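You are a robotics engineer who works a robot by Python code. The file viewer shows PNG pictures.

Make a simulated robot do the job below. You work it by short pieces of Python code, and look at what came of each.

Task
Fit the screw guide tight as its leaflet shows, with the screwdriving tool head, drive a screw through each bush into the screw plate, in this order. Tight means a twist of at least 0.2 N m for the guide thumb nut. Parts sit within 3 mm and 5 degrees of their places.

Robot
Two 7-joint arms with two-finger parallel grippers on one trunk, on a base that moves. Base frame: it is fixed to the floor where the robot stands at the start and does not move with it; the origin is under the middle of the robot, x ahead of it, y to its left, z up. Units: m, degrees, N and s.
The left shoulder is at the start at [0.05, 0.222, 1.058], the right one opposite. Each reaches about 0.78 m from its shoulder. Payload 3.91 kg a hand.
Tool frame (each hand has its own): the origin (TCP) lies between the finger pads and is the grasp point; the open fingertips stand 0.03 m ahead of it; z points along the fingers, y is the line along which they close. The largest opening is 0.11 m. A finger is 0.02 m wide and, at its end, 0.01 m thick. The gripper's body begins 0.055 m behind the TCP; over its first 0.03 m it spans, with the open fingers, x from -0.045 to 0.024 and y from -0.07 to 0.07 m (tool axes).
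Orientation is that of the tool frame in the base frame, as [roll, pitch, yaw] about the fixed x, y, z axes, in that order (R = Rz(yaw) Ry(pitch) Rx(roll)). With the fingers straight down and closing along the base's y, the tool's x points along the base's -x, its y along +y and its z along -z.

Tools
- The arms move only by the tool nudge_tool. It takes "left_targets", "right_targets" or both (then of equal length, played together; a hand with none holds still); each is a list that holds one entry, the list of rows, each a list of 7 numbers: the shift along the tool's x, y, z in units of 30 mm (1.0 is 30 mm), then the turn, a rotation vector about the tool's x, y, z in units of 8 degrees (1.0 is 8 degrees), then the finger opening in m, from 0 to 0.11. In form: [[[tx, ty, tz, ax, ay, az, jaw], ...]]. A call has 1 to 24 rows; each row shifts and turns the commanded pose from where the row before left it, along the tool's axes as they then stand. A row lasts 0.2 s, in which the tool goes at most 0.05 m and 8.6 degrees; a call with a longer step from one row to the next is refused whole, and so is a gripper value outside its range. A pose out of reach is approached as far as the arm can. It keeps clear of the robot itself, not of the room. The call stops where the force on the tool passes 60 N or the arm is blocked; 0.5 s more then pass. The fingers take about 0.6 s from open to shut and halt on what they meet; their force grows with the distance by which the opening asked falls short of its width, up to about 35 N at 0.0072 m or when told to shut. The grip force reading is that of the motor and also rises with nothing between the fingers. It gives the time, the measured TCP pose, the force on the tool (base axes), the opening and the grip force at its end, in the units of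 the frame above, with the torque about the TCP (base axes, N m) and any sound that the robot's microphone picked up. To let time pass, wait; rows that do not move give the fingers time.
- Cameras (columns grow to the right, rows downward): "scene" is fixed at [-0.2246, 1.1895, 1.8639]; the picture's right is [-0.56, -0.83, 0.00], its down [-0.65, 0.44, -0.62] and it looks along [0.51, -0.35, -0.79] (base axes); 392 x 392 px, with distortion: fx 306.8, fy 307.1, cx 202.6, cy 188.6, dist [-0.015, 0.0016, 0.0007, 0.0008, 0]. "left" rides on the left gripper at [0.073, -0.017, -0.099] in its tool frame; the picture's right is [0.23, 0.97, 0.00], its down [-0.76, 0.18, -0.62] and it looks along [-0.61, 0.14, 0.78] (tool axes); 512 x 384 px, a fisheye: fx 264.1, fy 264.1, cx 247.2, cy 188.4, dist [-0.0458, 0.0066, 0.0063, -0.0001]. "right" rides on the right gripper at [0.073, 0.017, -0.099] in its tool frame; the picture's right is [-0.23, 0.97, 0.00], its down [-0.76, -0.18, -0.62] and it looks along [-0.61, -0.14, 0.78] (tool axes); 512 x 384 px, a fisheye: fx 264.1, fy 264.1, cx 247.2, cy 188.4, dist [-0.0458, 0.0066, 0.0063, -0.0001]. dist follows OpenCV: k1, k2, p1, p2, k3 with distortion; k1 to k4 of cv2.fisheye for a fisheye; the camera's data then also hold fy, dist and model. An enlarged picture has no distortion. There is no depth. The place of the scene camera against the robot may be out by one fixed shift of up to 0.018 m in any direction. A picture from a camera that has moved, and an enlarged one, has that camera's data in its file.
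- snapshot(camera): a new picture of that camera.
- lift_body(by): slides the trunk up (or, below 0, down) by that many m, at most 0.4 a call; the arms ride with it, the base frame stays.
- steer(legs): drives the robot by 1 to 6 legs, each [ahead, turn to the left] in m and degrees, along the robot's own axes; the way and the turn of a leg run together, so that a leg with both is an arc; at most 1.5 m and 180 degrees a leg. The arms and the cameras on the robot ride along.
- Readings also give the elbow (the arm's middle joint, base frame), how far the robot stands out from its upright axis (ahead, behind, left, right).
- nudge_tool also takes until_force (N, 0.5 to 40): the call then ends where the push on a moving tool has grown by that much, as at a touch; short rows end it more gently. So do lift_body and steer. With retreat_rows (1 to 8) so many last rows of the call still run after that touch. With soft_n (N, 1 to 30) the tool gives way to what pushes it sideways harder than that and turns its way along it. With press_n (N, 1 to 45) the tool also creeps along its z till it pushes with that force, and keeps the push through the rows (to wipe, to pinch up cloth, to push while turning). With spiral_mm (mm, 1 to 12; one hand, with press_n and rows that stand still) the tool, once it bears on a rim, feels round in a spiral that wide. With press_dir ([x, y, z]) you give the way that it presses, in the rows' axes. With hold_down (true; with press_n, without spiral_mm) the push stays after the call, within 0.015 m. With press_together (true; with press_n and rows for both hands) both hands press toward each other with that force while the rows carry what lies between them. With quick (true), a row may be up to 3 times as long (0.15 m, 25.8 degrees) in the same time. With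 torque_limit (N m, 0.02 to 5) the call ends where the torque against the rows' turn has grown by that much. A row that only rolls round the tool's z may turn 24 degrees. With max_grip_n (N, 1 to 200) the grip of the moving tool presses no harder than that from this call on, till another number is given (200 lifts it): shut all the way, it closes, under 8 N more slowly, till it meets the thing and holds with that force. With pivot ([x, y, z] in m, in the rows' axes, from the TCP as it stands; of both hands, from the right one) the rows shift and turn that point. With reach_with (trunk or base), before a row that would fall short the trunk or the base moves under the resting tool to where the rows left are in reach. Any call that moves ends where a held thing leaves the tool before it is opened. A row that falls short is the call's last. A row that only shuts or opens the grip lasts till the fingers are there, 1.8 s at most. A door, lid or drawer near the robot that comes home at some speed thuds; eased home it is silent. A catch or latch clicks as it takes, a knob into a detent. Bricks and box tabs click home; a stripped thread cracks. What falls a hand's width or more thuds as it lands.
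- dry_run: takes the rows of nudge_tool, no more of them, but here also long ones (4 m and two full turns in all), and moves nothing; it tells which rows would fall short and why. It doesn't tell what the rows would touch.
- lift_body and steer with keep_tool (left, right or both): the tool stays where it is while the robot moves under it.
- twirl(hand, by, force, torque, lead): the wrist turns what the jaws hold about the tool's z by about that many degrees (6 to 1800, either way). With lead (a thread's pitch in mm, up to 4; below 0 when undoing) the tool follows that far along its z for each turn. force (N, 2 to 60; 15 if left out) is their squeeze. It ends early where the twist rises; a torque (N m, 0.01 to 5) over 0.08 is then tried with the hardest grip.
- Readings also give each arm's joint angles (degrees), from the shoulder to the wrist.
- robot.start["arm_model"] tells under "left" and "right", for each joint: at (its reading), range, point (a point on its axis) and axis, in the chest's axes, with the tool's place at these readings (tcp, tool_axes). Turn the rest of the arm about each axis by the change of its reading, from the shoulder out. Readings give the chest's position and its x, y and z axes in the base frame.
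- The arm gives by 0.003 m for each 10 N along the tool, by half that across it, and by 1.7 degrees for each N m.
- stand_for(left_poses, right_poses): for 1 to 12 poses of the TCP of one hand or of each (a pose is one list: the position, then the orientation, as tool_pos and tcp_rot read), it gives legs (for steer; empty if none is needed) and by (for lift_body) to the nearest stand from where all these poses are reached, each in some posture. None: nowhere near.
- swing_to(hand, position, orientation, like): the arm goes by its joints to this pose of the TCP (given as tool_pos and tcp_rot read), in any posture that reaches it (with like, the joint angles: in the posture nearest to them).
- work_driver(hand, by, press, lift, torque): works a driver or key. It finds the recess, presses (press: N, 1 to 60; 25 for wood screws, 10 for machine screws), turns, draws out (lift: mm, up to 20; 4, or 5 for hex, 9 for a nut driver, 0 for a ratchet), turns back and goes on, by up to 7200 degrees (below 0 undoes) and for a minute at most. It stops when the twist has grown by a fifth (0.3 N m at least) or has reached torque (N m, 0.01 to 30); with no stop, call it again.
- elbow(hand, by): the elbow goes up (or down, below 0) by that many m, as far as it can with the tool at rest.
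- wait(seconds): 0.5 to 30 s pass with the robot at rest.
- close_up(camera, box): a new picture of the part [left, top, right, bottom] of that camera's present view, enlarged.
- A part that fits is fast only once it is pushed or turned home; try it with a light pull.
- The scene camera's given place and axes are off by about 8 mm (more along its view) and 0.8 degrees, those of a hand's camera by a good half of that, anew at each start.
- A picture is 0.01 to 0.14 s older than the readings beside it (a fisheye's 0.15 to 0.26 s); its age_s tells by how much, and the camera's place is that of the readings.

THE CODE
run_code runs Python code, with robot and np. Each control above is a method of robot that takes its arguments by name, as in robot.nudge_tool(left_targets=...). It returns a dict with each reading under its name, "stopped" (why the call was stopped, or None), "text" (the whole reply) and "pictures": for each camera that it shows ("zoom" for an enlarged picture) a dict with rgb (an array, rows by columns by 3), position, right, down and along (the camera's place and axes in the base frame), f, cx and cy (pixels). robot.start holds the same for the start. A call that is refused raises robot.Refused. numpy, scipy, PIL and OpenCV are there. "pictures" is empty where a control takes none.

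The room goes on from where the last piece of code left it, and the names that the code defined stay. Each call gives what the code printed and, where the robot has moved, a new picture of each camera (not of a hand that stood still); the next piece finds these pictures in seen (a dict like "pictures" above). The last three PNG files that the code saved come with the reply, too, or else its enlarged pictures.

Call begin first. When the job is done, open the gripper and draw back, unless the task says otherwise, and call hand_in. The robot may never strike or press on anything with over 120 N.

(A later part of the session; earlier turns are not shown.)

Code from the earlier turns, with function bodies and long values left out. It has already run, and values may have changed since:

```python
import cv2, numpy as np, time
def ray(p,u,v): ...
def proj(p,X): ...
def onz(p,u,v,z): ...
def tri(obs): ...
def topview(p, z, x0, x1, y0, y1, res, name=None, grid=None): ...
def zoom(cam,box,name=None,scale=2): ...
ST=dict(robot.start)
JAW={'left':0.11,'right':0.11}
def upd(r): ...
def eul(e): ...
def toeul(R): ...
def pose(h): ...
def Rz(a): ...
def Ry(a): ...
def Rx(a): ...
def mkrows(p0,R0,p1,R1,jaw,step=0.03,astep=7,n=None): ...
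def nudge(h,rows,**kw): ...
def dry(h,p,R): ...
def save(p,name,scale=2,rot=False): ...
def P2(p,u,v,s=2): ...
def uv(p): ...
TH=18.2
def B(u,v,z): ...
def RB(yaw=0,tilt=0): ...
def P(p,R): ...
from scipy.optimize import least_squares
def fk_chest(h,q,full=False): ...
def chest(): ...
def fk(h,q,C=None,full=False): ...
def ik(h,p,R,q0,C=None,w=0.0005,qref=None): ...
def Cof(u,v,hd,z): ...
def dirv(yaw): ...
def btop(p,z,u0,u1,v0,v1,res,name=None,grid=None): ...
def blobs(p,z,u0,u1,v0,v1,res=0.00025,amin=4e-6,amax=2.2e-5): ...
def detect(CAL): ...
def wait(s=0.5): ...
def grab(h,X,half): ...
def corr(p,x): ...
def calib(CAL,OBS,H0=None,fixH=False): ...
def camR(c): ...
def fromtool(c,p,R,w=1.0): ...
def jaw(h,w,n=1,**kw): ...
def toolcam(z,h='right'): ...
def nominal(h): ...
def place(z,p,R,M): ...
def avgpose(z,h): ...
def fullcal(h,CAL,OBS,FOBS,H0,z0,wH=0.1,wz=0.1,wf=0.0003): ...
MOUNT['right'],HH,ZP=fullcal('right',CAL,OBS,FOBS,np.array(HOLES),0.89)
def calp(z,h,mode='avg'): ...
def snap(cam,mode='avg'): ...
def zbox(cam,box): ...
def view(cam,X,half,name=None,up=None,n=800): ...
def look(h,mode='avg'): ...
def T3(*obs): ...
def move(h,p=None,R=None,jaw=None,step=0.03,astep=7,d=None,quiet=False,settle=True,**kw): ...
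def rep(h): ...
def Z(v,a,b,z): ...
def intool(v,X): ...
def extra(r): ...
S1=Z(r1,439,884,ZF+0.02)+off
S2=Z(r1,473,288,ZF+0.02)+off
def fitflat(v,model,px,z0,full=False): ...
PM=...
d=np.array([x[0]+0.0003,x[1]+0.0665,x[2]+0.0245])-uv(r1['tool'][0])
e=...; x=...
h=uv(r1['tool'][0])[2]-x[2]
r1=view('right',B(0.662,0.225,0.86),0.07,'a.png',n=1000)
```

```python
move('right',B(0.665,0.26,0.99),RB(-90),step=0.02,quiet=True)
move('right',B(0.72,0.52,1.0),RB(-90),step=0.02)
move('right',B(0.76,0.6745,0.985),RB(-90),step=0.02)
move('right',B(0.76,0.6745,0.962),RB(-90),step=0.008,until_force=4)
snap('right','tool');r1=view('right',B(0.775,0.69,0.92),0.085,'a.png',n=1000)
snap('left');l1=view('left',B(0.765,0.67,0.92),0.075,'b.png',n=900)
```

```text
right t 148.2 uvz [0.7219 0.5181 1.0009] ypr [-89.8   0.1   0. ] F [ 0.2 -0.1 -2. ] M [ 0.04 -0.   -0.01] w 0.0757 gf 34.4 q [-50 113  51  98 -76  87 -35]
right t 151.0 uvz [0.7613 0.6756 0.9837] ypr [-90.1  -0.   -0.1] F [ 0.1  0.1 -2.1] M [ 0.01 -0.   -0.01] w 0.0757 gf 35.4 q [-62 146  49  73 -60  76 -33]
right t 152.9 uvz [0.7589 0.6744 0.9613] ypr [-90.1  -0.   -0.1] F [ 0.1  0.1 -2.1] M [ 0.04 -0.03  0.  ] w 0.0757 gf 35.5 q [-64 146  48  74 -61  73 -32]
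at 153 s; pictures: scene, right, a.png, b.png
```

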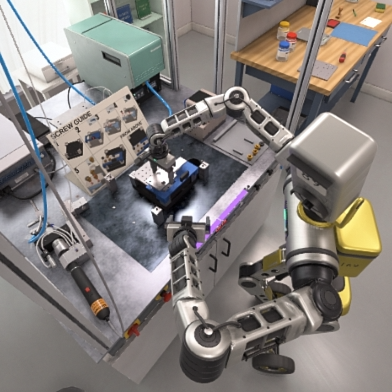

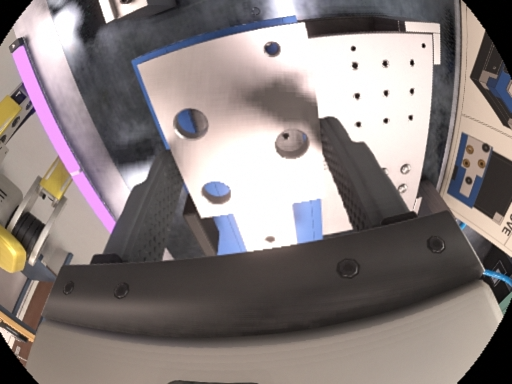

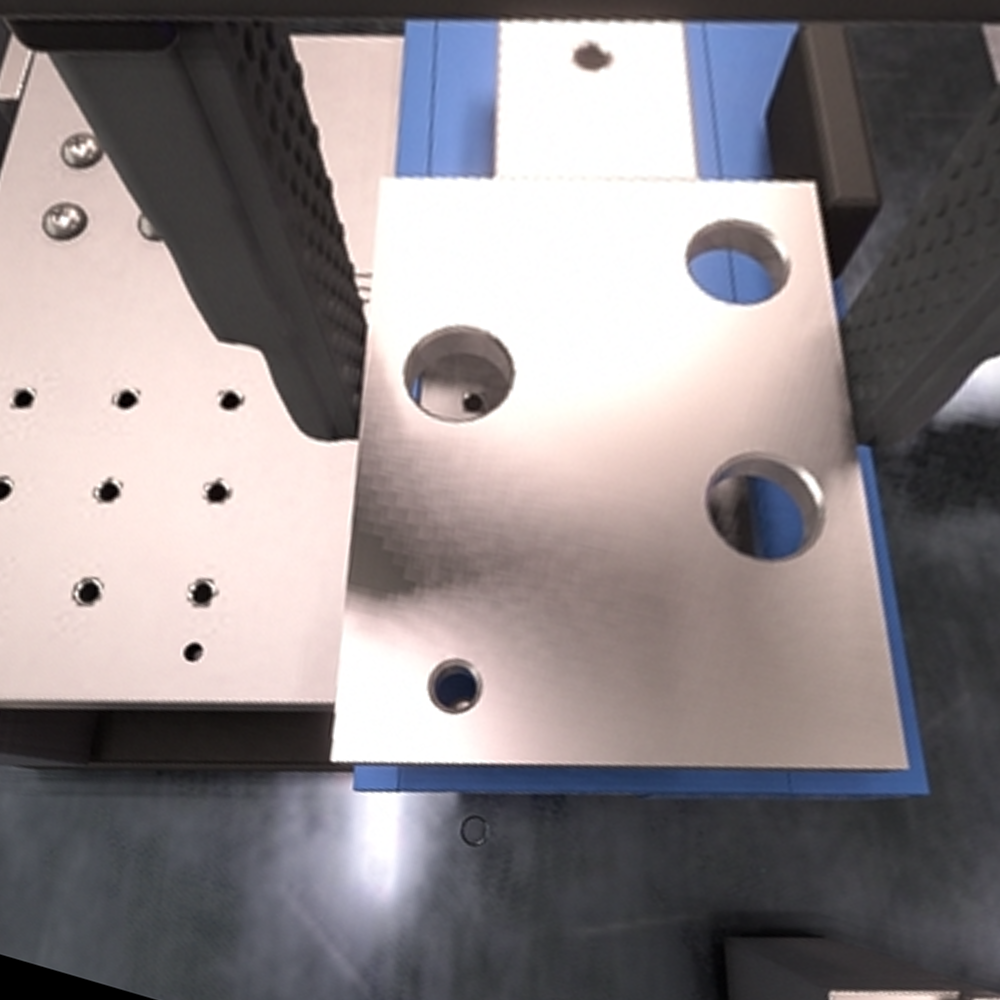

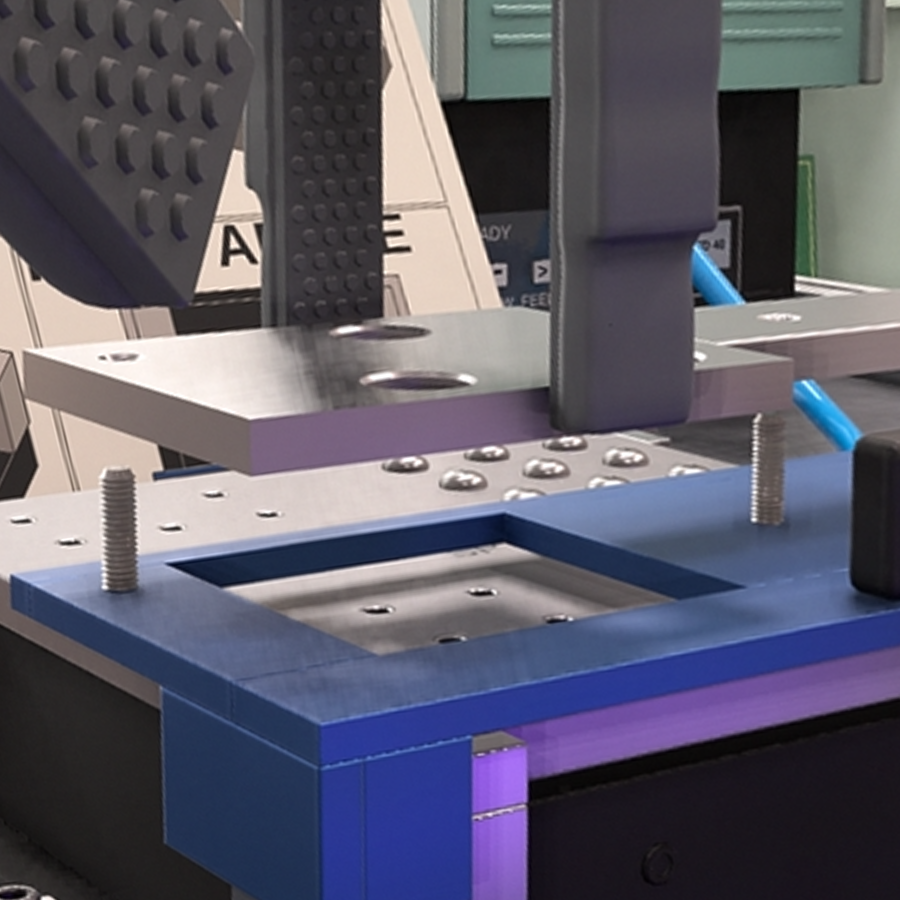

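```python
PM['BL']=(0.0375,0.1262)
xp,e=fitflat(r1,[PM[k] for k in('ps2','ps1','BR','FR','FL','BL','pA','pB','pC')],[(592,56),(455,686),(380,178),(815,182),(906,767),(331,760),(459,373),(738,262),(765,505)],0.937,True);print(xp,e)
idx=[9,10,11,12,13,14,15,20]
xh,e=fitflat(r1,np.r_[HH[idx]-HH[4]],[(230,399),(217,491),(202,591),(126,399),(107,490),(88,591),(22,398),(193,651)],0.889);print(xh,e)
print('frame corners',Z(r1,928,793,xh[2]+0.0117),Z(r1,354,790,xh[2]+0.0117))
tgt2=xh[:2]+(Rz(xh[3])@np.r_[S2[:2]-HH[4],0])[:2];tgt1=xh[:2]+(Rz(xh[3])@np.r_[S1[:2]-HH[4],0])[:2]
now2=xp[:2];now1=xp[:2]+(Rz(xp[3])@np.r_[PM['ps1'],0])[:2]
print(tgt2-now2,tgt1-now1)
print(dry('right',B(0.76,0.6745,0.93),RB(-90)))
```

```text
[ 0.7586  0.6076  0.9374 -0.1381  0.123   0.1632] 1.8
[0.7583 0.676  0.8889 0.3625] 0.9
frame corners [0.701  0.7355 0.9006] [0.7994 0.7362 0.9006]
[0.0001 0.0003] [-0.001   0.0012]
every row is in reach
at 153 s; pictures: scene
```

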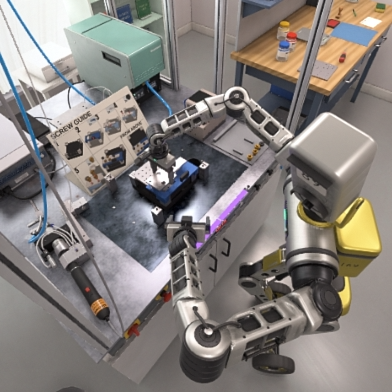

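```python
move('right',d=[-0.0005,0.0007,-0.006],R=Rz(0.5)@pose('right')[1],step=0.003,until_force=4)
snap('right','tool');r1=view('right',B(0.775,0.69,0.92),0.085,'a.png',n=1000)
r2=view('right',B(0.781,0.7255,0.925),0.012,'c.png',n=500)
snap('left');l1=view('left',B(0.765,0.67,0.92),0.075,'b.png',n=900)
```

```text
right t 154.4 uvz [0.7577 0.6748 0.9557] ypr [-89.6  -0.3   0.1] F [ 0.1  0.2 -2. ] M [ 0.06  0.01 -0.02] w 0.0757 gf 34.4 q [-64 146  48  75 -61  72 -32]
at 154 s; pictures: scene, right, a.png, c.png, b.png
```

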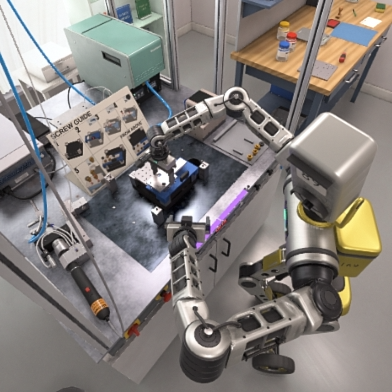

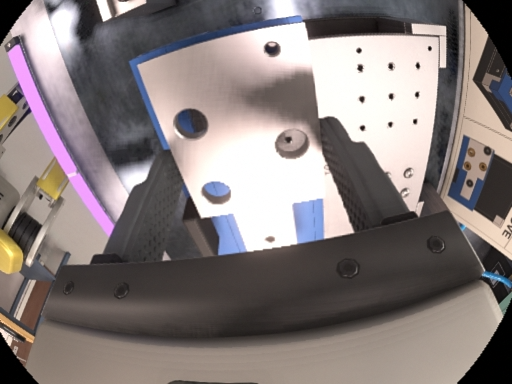

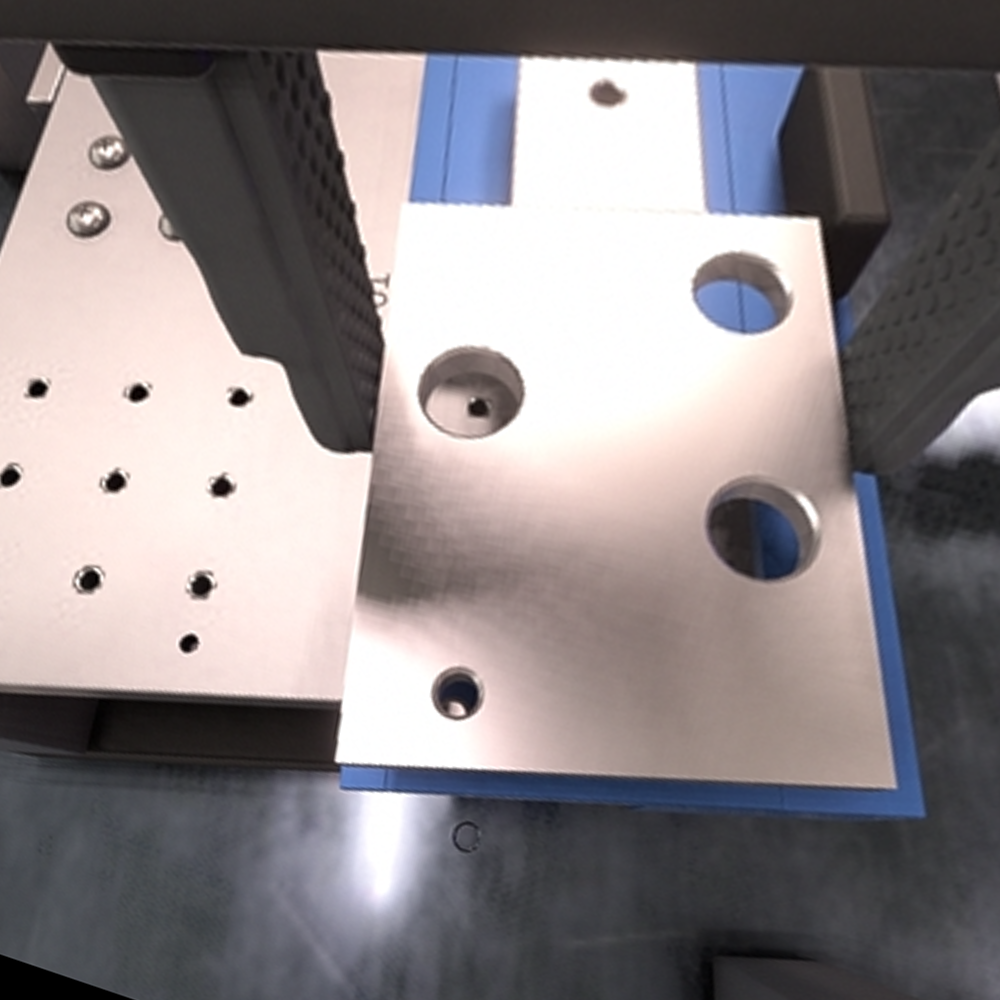

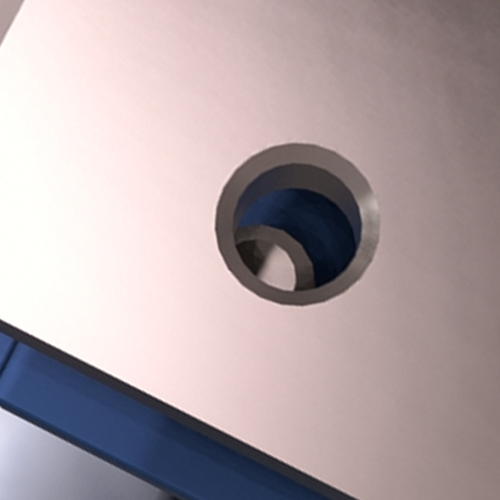

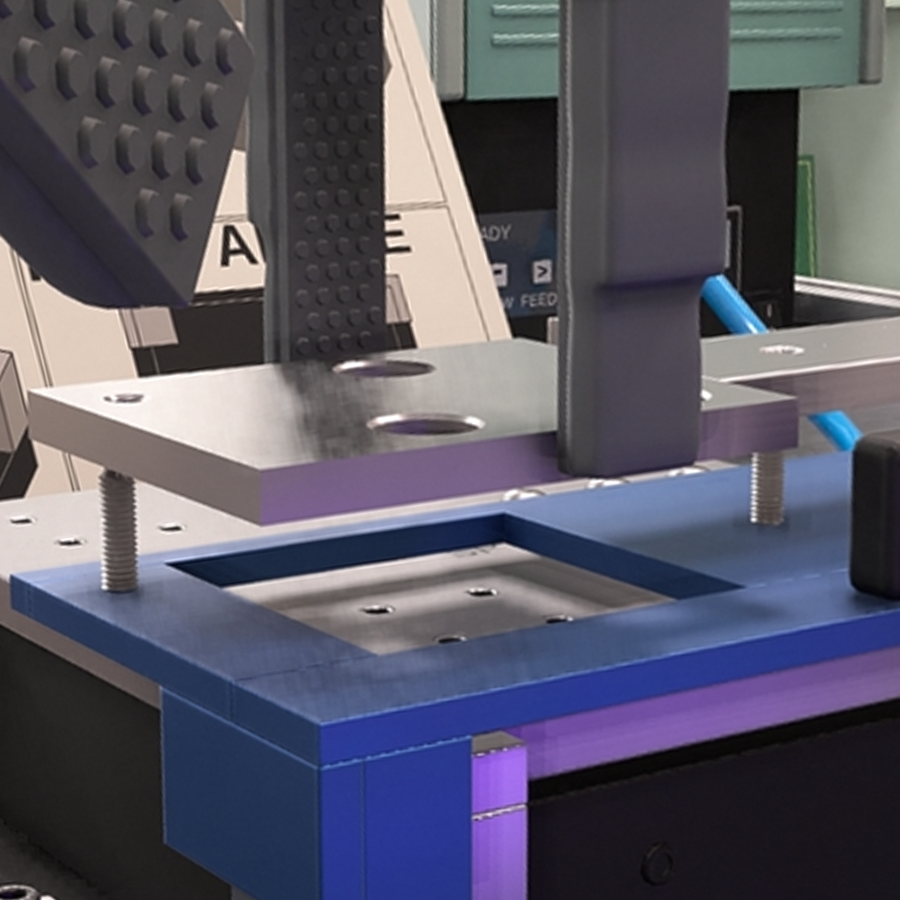

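```python
xp,e=fitflat(r1,[PM[k] for k in('ps2','ps1','BR','FR','FL','BL','pA','pB','pC')],[(608,93),(458,692),(402,202),(820,218),(895,787),(336,762),(471,392),(743,292),(763,528)],0.931,True);print(xp,e)
xh,e=fitflat(r1,np.r_[HH[idx]-HH[4]],[(239,396),(221,485),(201,583),(137,392),(115,481),(89,579),(37,388),(188,643)],0.889);print(xh,e)
tgt2=xh[:2]+(Rz(xh[3])@np.r_[S2[:2]-HH[4],0])[:2];tgt1=xh[:2]+(Rz(xh[3])@np.r_[S1[:2]-HH[4],0])[:2]
now2=xp[:2];now1=xp[:2]+(Rz(xp[3])@np.r_[PM['ps1'],0])[:2]
print(tgt2-now2,tgt1-now1)
print('direct',Z(r2,265,272,xh[2]+0.0317)-Z(r2,297,224,xp[2]))
```

```text
[ 0.758   0.6079  0.9323  0.3403 -0.0647 -0.167 ] 2.9
[0.7587 0.6764 0.8889 0.2832] 0.9
[0.0011 0.0004] [0.0011 0.001 ]
direct [ 0.001   0.001  -0.0117]
at 154 s; pictures: none, as the robot has not moved
```

```python
move('right',d=[0.001,0.0008,0],quiet=True)
move('right',d=[0,0,-0.028],step=0.002,until_force=5)
snap('right','tool');r2=view('right',B(0.781,0.7255,0.915),0.012,'c.png',n=500)
snap('left');l1=view('left',B(0.765,0.67,0.92),0.075,'b.png',n=900)
```

```text
STOP stopped in row 14 (right hand): the force on the tool changed by as much as was asked; the commanded pose now lies on the row's line, as far along as the tool got ["stopped in row 14 (right hand): the force on the tool changed by as much as was asked; the commanded pose now lies on the row's line, as far along as the tool got"] F [-0.6, -0.1, -2.0] pos [0.7582 0.6768 0.9333]
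right t 159.3 uvz [0.758  0.6769 0.9334] ypr [-89.7   0.    0.3] F [ 1.5  0.3 -2.3] M [-0.03 -0.03 -0.11] w 0.0757 gf 34.4 q [-66 146  47  75 -62  69 -32]
at 159 s; pictures: scene, right, c.png, b.png
```

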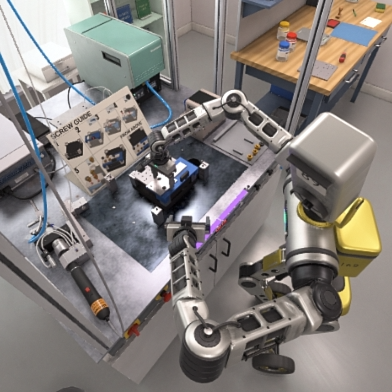

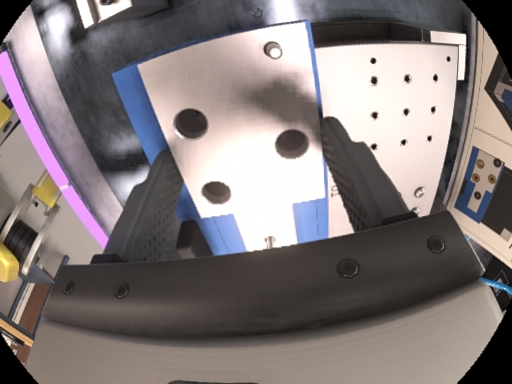

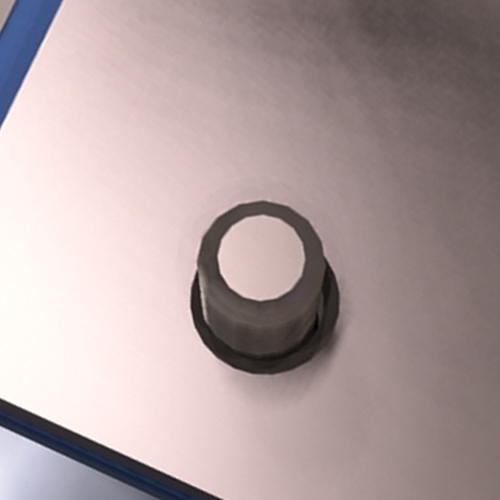

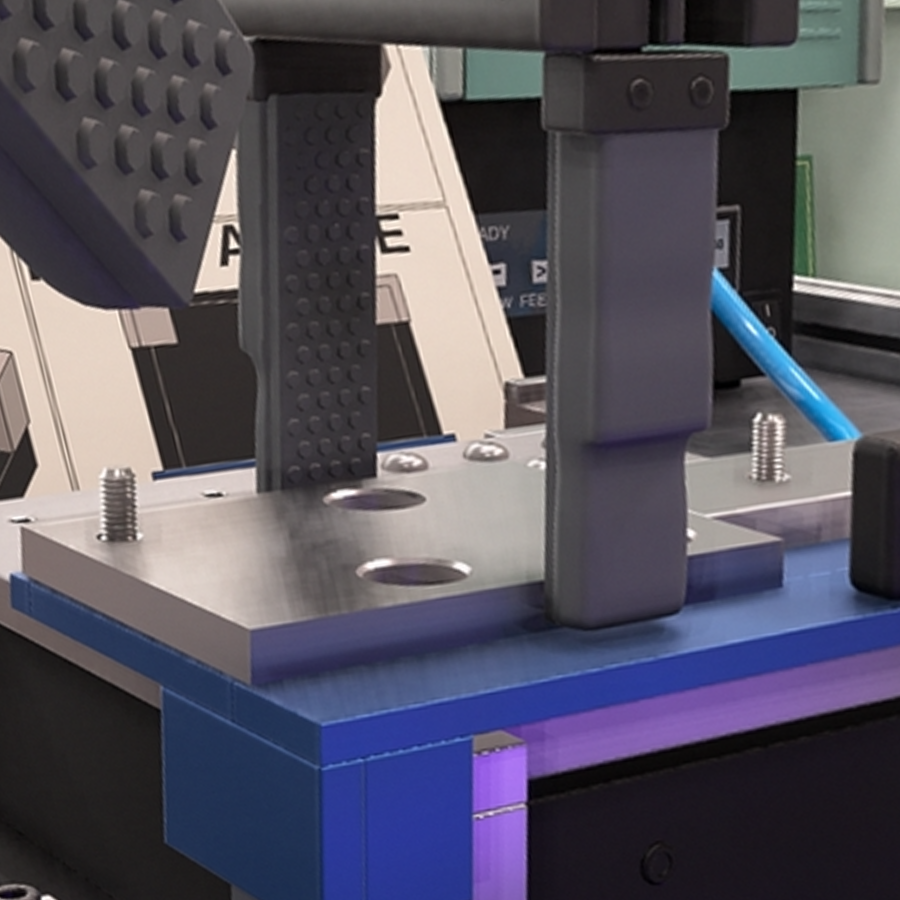

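```python
r=nudge('right',[[0,0,0,0,0,0,JAW['right']]]*6,press_n=7);print(extra(r));rep('right')
jaw('right',0.088);wait()
move('right',d=[0,0,0.06],step=0.015)
snap('left');l1=view('left',B(0.765,0.67,0.91),0.075,'b.png',n=900)
move('right',B(0.68,0.46,1.03),RB(-90),jaw=0.045)
for q0 in ([110,60,-110,100,-79,100,-77],):
    print(ik('right',B(0.68,0.46,1.03),RB(-90),q0))
```

```text
[]
right t 160.7 uvz [0.7582 0.677  0.9331] ypr [-89.7  -0.1   0.2] F [ 3.1 -0.6  4.2] M [-0.2   0.18 -0.07] w 0.0757 gf 35.2 q [-66 146  47  75 -62  69 -32]
right t 164.0 uvz [0.7589 0.6778 0.9899] ypr [-89.7   0.1   0.2] F [ 0.   0.3 -0.1] M [-0.03 -0.01  0.03] w 0.0876 gf 0.1 q [-60 146  47  73 -58  75 -34]
right t 166.5 uvz [0.6804 0.4586 1.0285] ypr [-89.6  -0.1  -0. ] F [-0.2 -0.2  0. ] M [0.01 0.04 0.02] w 0.0452 gf 0.0 q [-26 101  36 108 -78  96 -36]
(array([ 119.0156,   82.7691, -103.7474,  107.8919,  -81.8578,  103.189 ,  -34.2097]), np.float64(2.884848243483461e-07), np.float64(4.7908817694201415e-05))
at 166 s; pictures: scene, right, b.png
```

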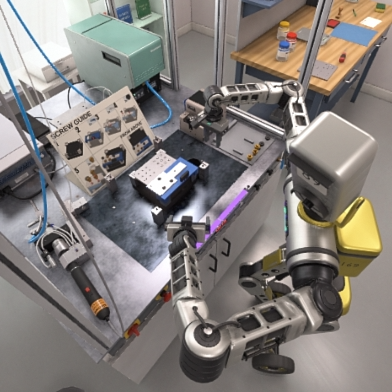

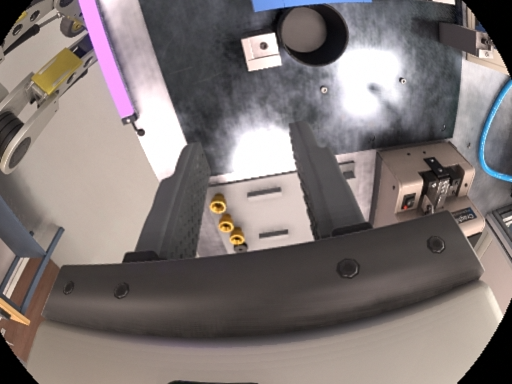

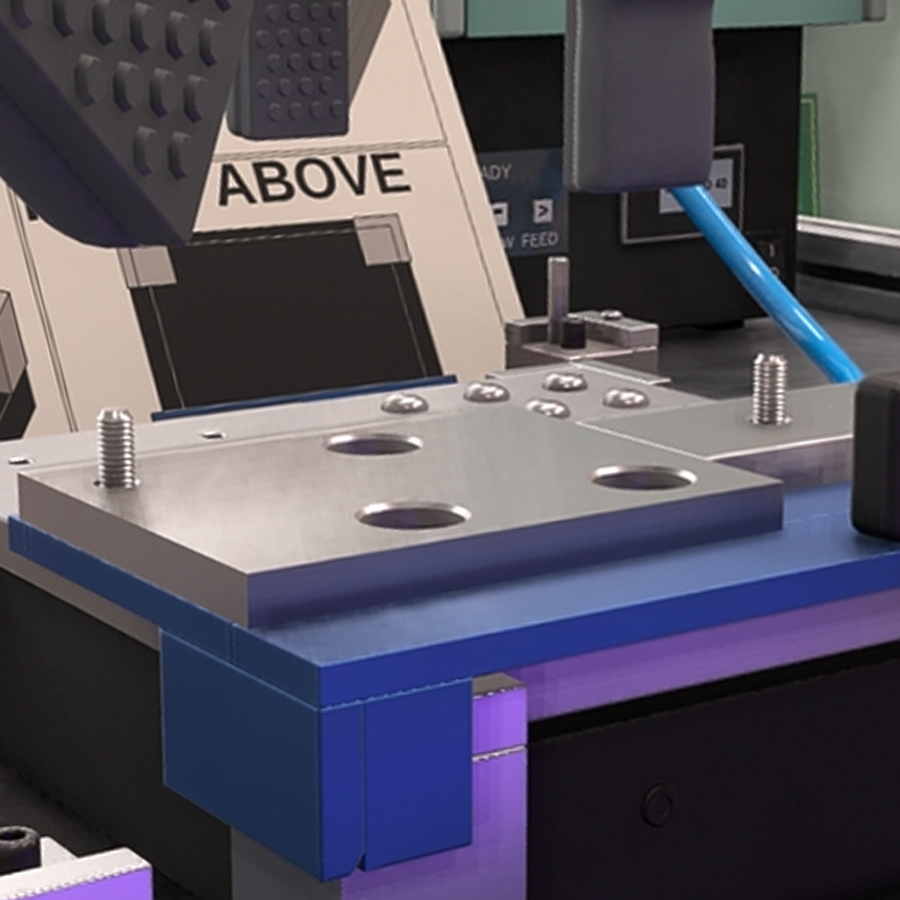

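```python
def swing(h,p,R,like):
    r=upd(robot.swing_to(hand=h,position=[float(x) for x in p],orientation=[float(x) for x in toeul(R)],like=[float(x) for x in like]));print(extra(r));wait();rep(h)
swing('right',B(0.68,0.46,1.03),RB(-90),[119,83,-104,108,-82,103,-34])
move('right',B(0.62,0.22,0.96),RB(-90))
print(uv(ST['right_elbow']))
move('right',B(0.603,0.162,0.885),RB(-90),jaw=0.04)
print(uv(ST['right_elbow']))
snap('right','tool');r1=view('right',B(0.603,0.162,0.826),0.03,'a.png',n=800)
```

```text
[]
right t 172.4 uvz [0.6809 0.4603 1.0316] ypr [-89.9  -0.2   0. ] F [-0.1 -0.4  0.1] M [-0.02 -0.   -0.03] w 0.0452 gf 0.0 q [101  83 -85 108 -84 104 -34]
right t 175.1 uvz [0.6183 0.2179 0.9577] ypr [-89.8  -0.2  -0. ] F [ 0.2 -0.1  0. ] M [0.02 0.02 0.02] w 0.0452 gf 0.1 q [100 120 -92 104 -93  98 -76]
[0.3396 0.1732 1.1088]
right t 176.8 uvz [0.6015 0.1647 0.8846] ypr [-90.2   0.2   0.1] F [0.  0.2 0. ] M [-0.02  0.03  0.01] w 0.0399 gf 0.1 q [  98  124 -103   96  -95   85  -87]
[0.3125 0.1706 1.1024]
at 177 s; pictures: scene, right, a.png
```

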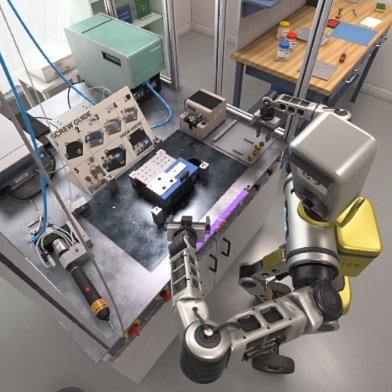

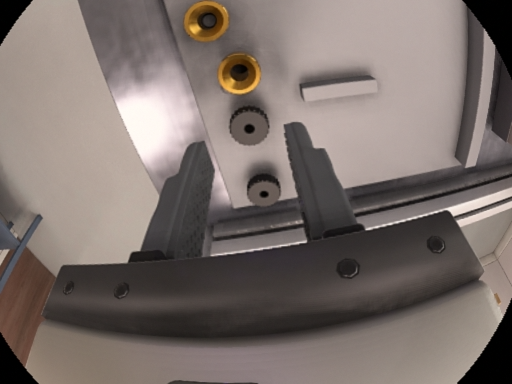

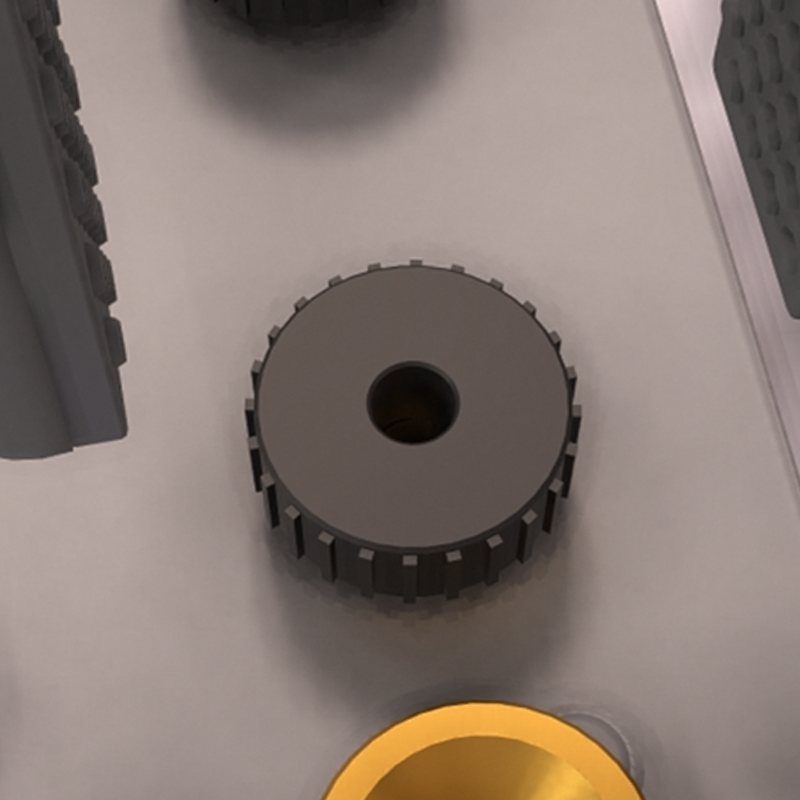

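```python
c=Z(r1,413,403,0.826);print(c,Z(r1,255,408,0.826),Z(r1,572,410,0.826))
d=c+[0,0,0.022]-uv(r1['tool'][0]);print(d)
move('right',d=[d[0],d[1],-0.015],R=RB(-90),step=0.008,quiet=True)
move('right',d=[0,0,d[2]+0.015],step=0.005,until_force=4)
snap('right','tool');r2=view('right',B(*c),0.03,'a.png',n=800)
```

```text
[0.6021 0.1625 0.826 ] [0.6137 0.1606 0.826 ] [0.5905 0.1654 0.826 ]
[ 0.0005 -0.0022 -0.0366]
right t 180.1 uvz [0.6013 0.1625 0.8482] ypr [-90.2   0.2   0.1] F [-0.3 -0.2 -0.2] M [ 0.04 -0.03  0.02] w 0.0399 gf 0.1 q [ 100  123 -110   94  -96   79  -88]
at 180 s; pictures: scene, right, a.png
```

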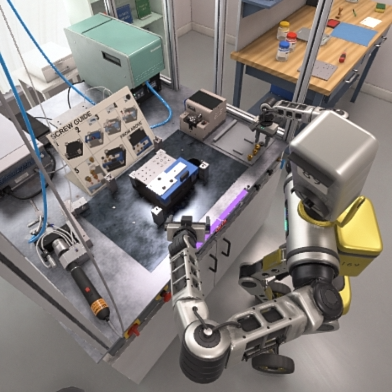

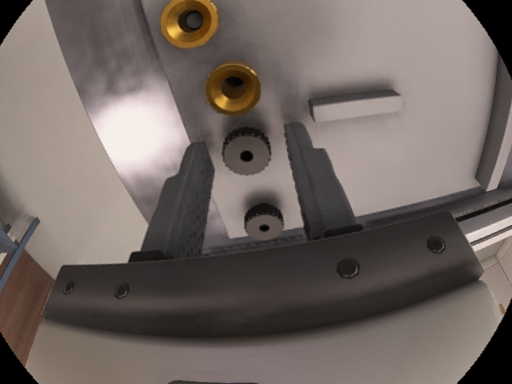

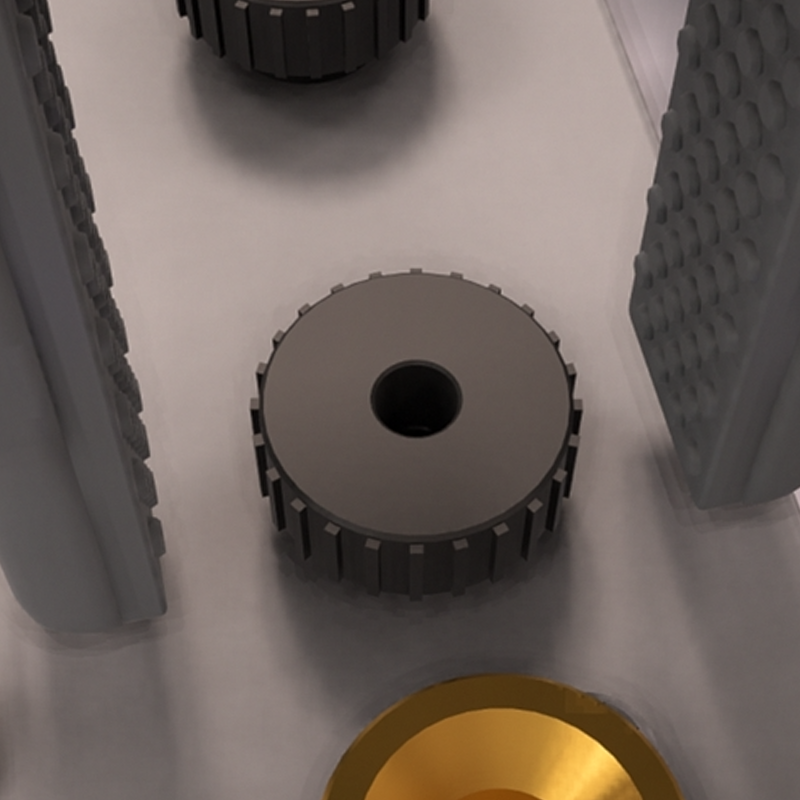

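```python
print(Z(r2,416,398,0.826)-uv(r2['tool'][0]))
jaw('right',0.028);jaw('right',0.012);wait();rep('right')
move('right',d=[0,0,0.04],step=0.01)
snap('right','tool');p,R=pose('right');r2=view('right',p+R@[0,0,0.022],0.03,'a.png',n=800)
```

```text
[-0.0005  0.0001 -0.0222]
right t 181.7 uvz [0.6012 0.1625 0.8482] ypr [-90.2   0.2   0.1] F [ 0.2 -0.1  0.5] M [0.   0.01 0.01] w 0.0249 gf 35.7 q [ 100  124 -110   94  -96   79  -88]
right t 183.6 uvz [0.6029 0.1608 0.8892] ypr [-90.3   0.2   0. ] F [-0.4 -0.1  0.1] M [ 0.04  0.01 -0.05] w 0.0249 gf 34.9 q [  99  124 -102   96  -95   86  -88]
at 184 s; pictures: scene, right, a.png
```

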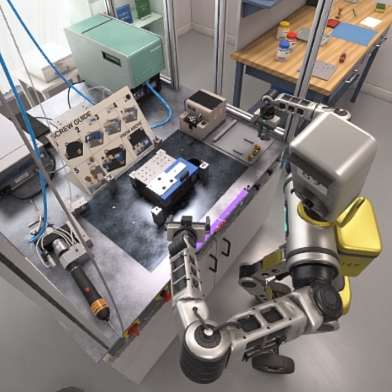

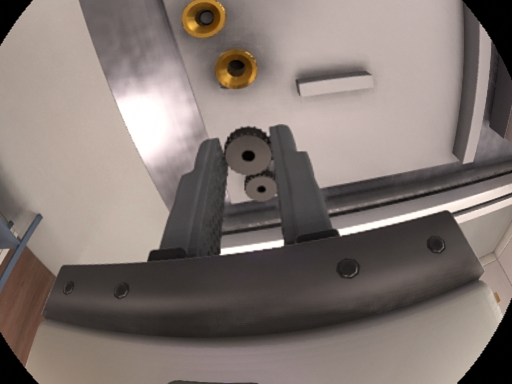

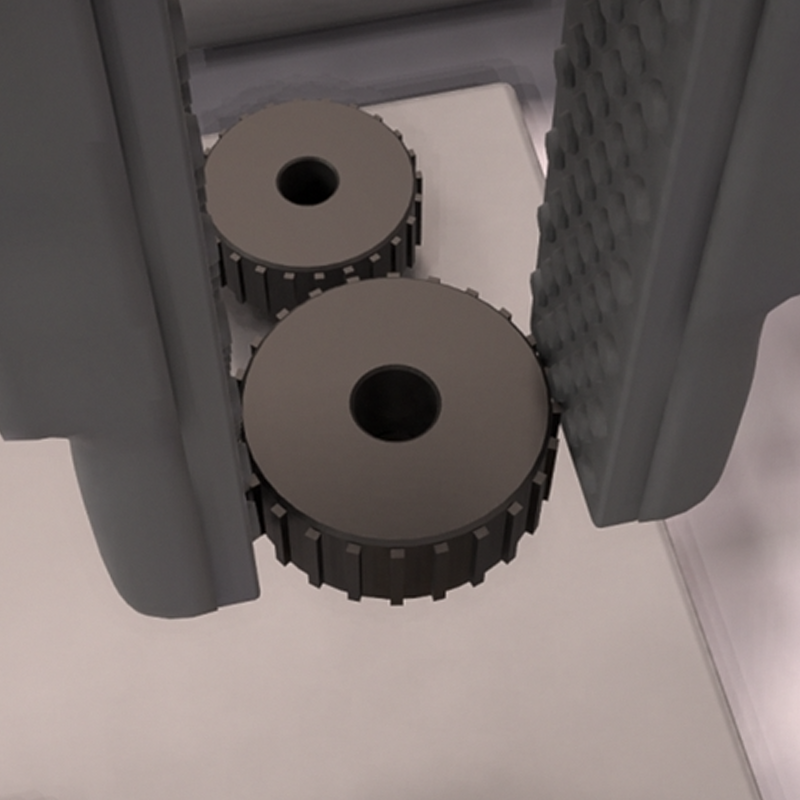

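```python
def tpt(v,a,b,zt):
    p,R=v['tool'];o,dd=ray(v,a,b);o=R.T@(o-p);dd=R.T@dd;return o+dd*(zt-o[2])/dd[2]
NUT=tpt(r2,395,403,0.0222);print(NUT)
move('right',B(0.63,0.25,0.98),RB(-90),quiet=True)
move('right',B(0.72,0.52,1.0),RB(-90))
move('right',B(0.781,0.726,0.985),RB(-90))
snap('right','tool');r1=view('right',B(0.781,0.715,0.915),0.05,'a.png',n=900)
snap('left');l1=view('left',B(0.781,0.726,0.935),0.035,'b.png',n=700)
```

```text
[0.0001 0.0004 0.0222]
  miss 0.0041
right t 188.7 uvz [0.7167 0.5185 0.9993] ypr [-89.8   0.    0.1] F [ 0.  -0.1  0.3] M [ 0.02 -0.02  0.03] w 0.0249 gf 35.1 q [ 96  72 -88  99 -87  98 -32]
right t 191.2 uvz [0.7827 0.7289 0.9861] ypr [-90.2   0.1  -0.2] F [-0.  -0.2 -0.2] M [-0.01 -0.02  0.  ] w 0.0249 gf 35.2 q [ 94  28 -88  55 -89  95 -33]
at 191 s; pictures: scene, right, a.png, b.png
```

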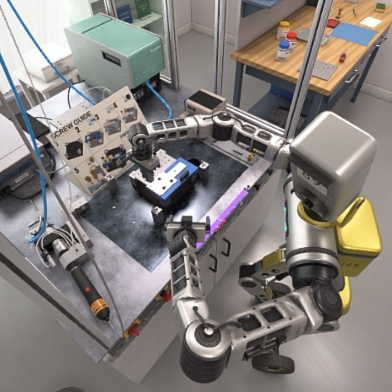

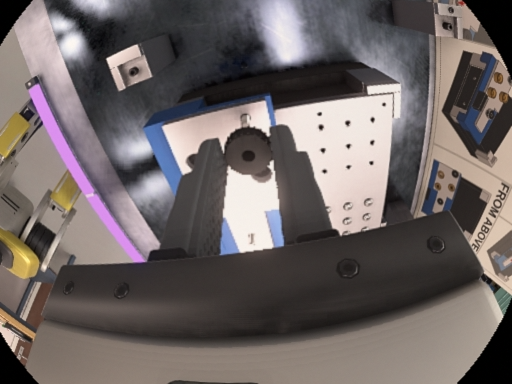

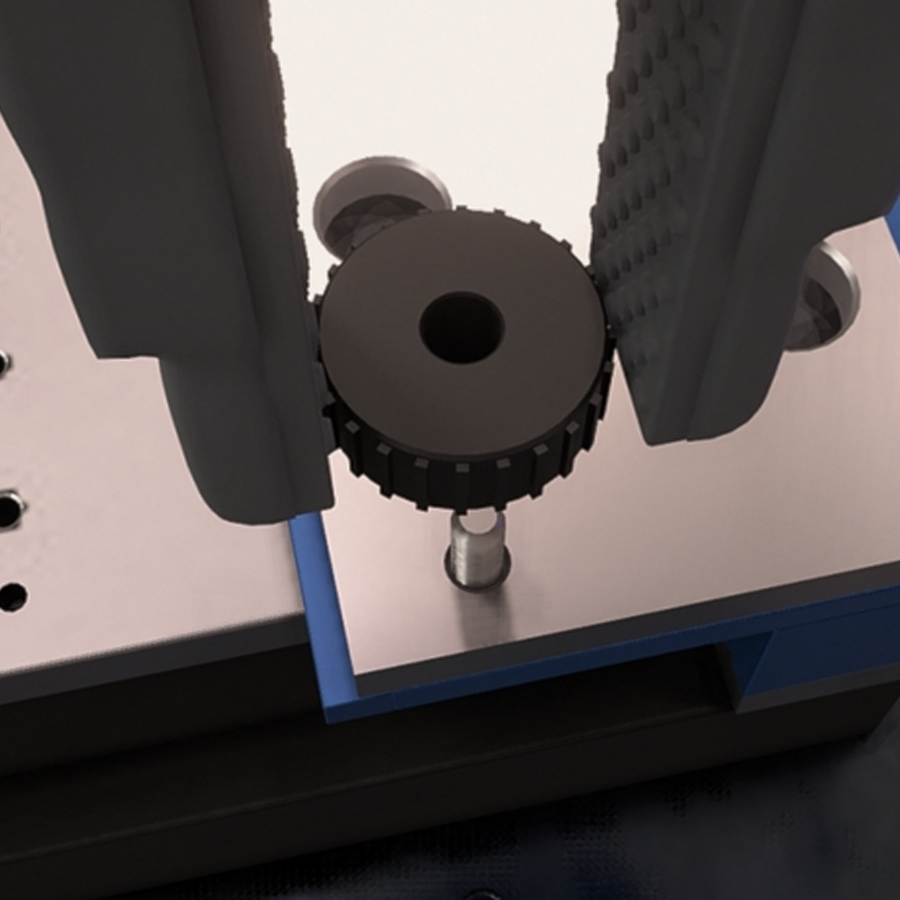

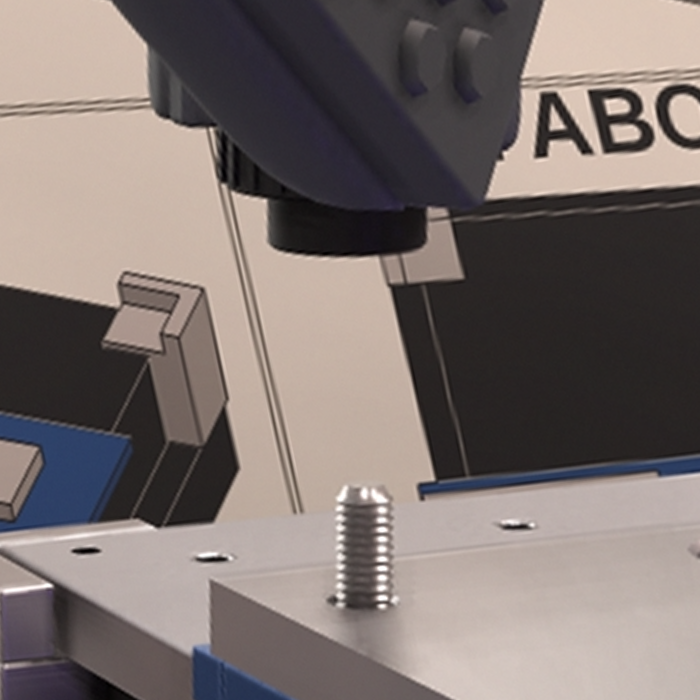

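```python
ZB=0.9085
sb=Z(r1,477.5,563,ZB);st=Z(r1,479,519,0.9205);p,R=r1['tool'];nb=uv(p+R@(NUT+[0,0,0.018]))
print(sb,st,nb,sb-nb)
d=(sb+st)/2-nb
move('right',d=[d[0],d[1],-0.02],step=0.005,until_force=4)
snap('right','tool');r1=view('right',B(0.781,0.726,0.915),0.05,'a.png',n=900)
snap('left');l1=view('left',B(0.781,0.726,0.925),0.025,'b.png',n=700)
```

```text
[0.7802 0.7263 0.9085] [0.7803 0.7264 0.9205] [0.7829 0.7291 0.9459] [-0.0027 -0.0028 -0.0374]
right t 193.2 uvz [0.7808 0.7238 0.9651] ypr [-90.2   0.1  -0.2] F [ 0.  -0.1 -0.5] M [-0.   -0.01  0.  ] w 0.0249 gf 34.8 q [ 92  30 -88  58 -90  93 -32]
at 193 s; pictures: scene, right, a.png, b.png
```

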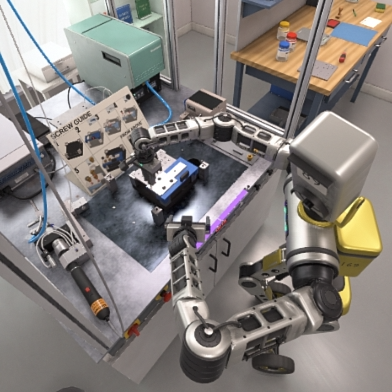

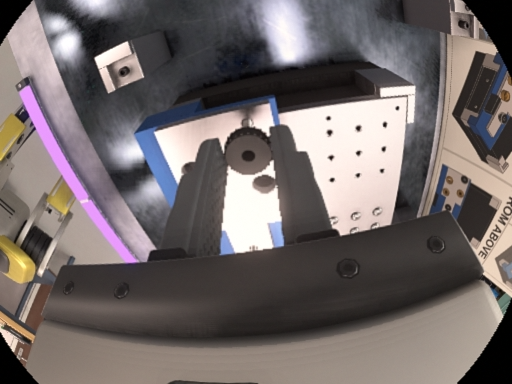

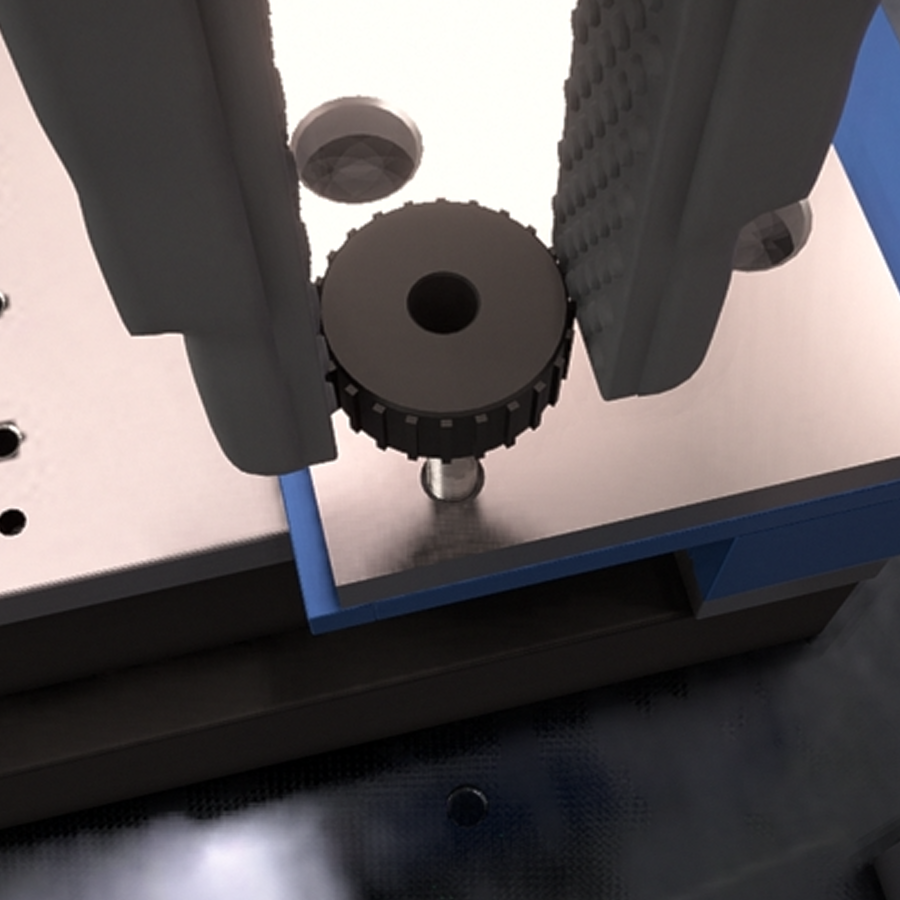

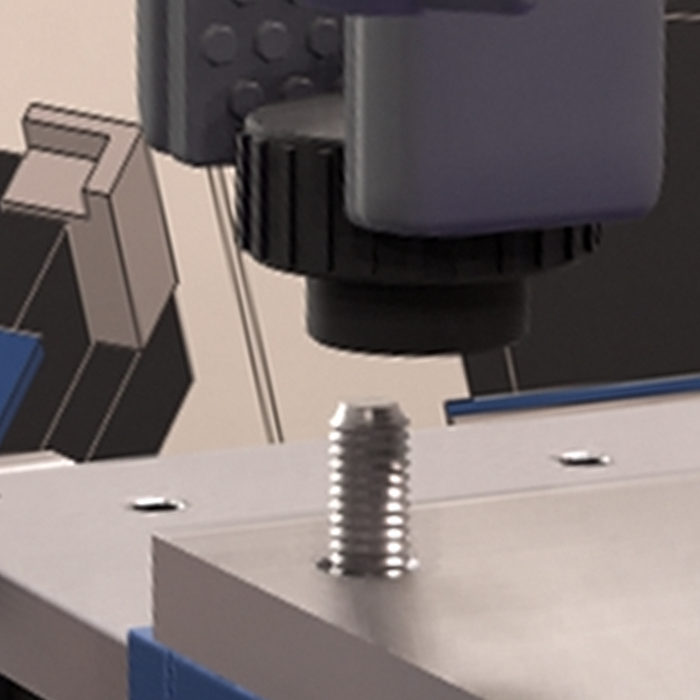

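```python
def offs(r1,stud_px,zs,held,l1,l_stud,l_held):
    """shift (u,v) that brings the held part's axis onto the target; sideways offsets from both cameras"""
    p,R=r1['tool'];nb=uv(p+R@held);sb=Z(r1,*stud_px,zs);d1=(sb-nb)[:2]
    a=uv(r1['right'])[:2];a/=np.linalg.norm(a)
    D=np.linalg.norm(B(*sb)-l1['position']);b=uv(l1['right'])[:2]
    d2=(l_stud-l_held)/l1['f']*D
    d=np.linalg.solve(np.array([a,b]),[a@d1,d2]);print('right cam only',d1,'both',d);return d
d=offs(r1,(452.5,479),ZB,NUT+[0,0,0.018],l1,370,417)
move('right',d=[d[0],d[1],-0.001],step=0.005)
snap('right','tool');r1=view('right',B(0.781,0.726,0.915),0.05,'a.png',n=900)
snap('left');l1=view('left',B(0.781,0.726,0.925),0.025,'b.png',n=700)
```

```text
right cam only [-0.0003  0.0027] both [-0.      0.0038]
right t 194.2 uvz [0.7809 0.7284 0.9654] ypr [-90.2   0.1  -0.2] F [ 0.  -0.1 -0.3] M [ 0.01 -0.03 -0.04] w 0.0249 gf 35.2 q [ 92  29 -88  57 -90  93 -32]
at 194 s; pictures: scene, right, a.png, b.png
```

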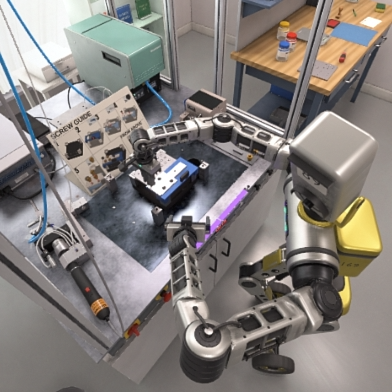

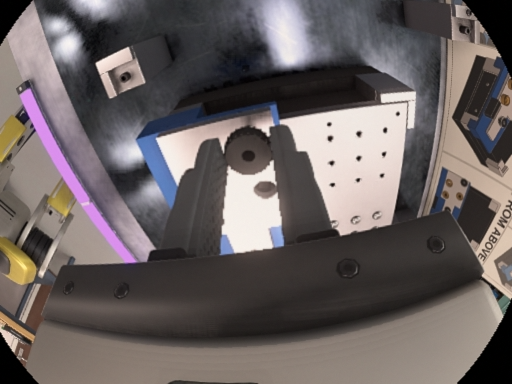

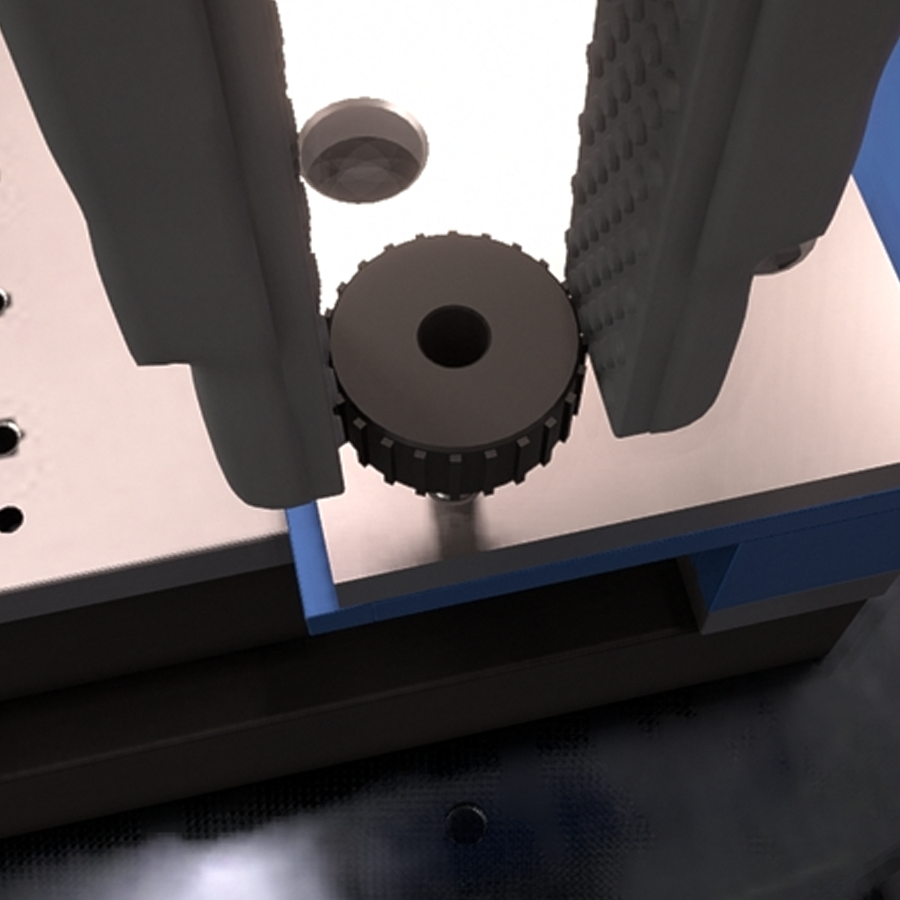

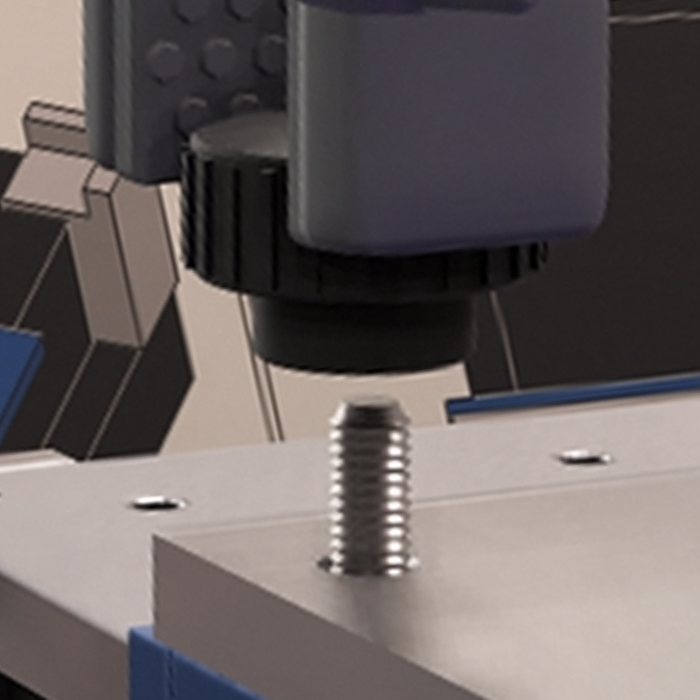

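```python
move('right',d=[0,-0.0004,0],quiet=True)
move('right',d=[0,0,-0.009],step=0.001,until_force=4)
snap('left');l1=view('left',B(0.781,0.726,0.925),0.025,'b.png',n=700)
```

```text
right t 198.1 uvz [0.7795 0.7277 0.9545] ypr [-90.2   0.1   0. ] F [2.1 2.1 0.4] M [ 0.06 -0.06  0.  ] w 0.0249 gf 34.7 q [ 91  29 -88  58 -90  92 -31]
at 198 s; pictures: scene, right, b.png
```

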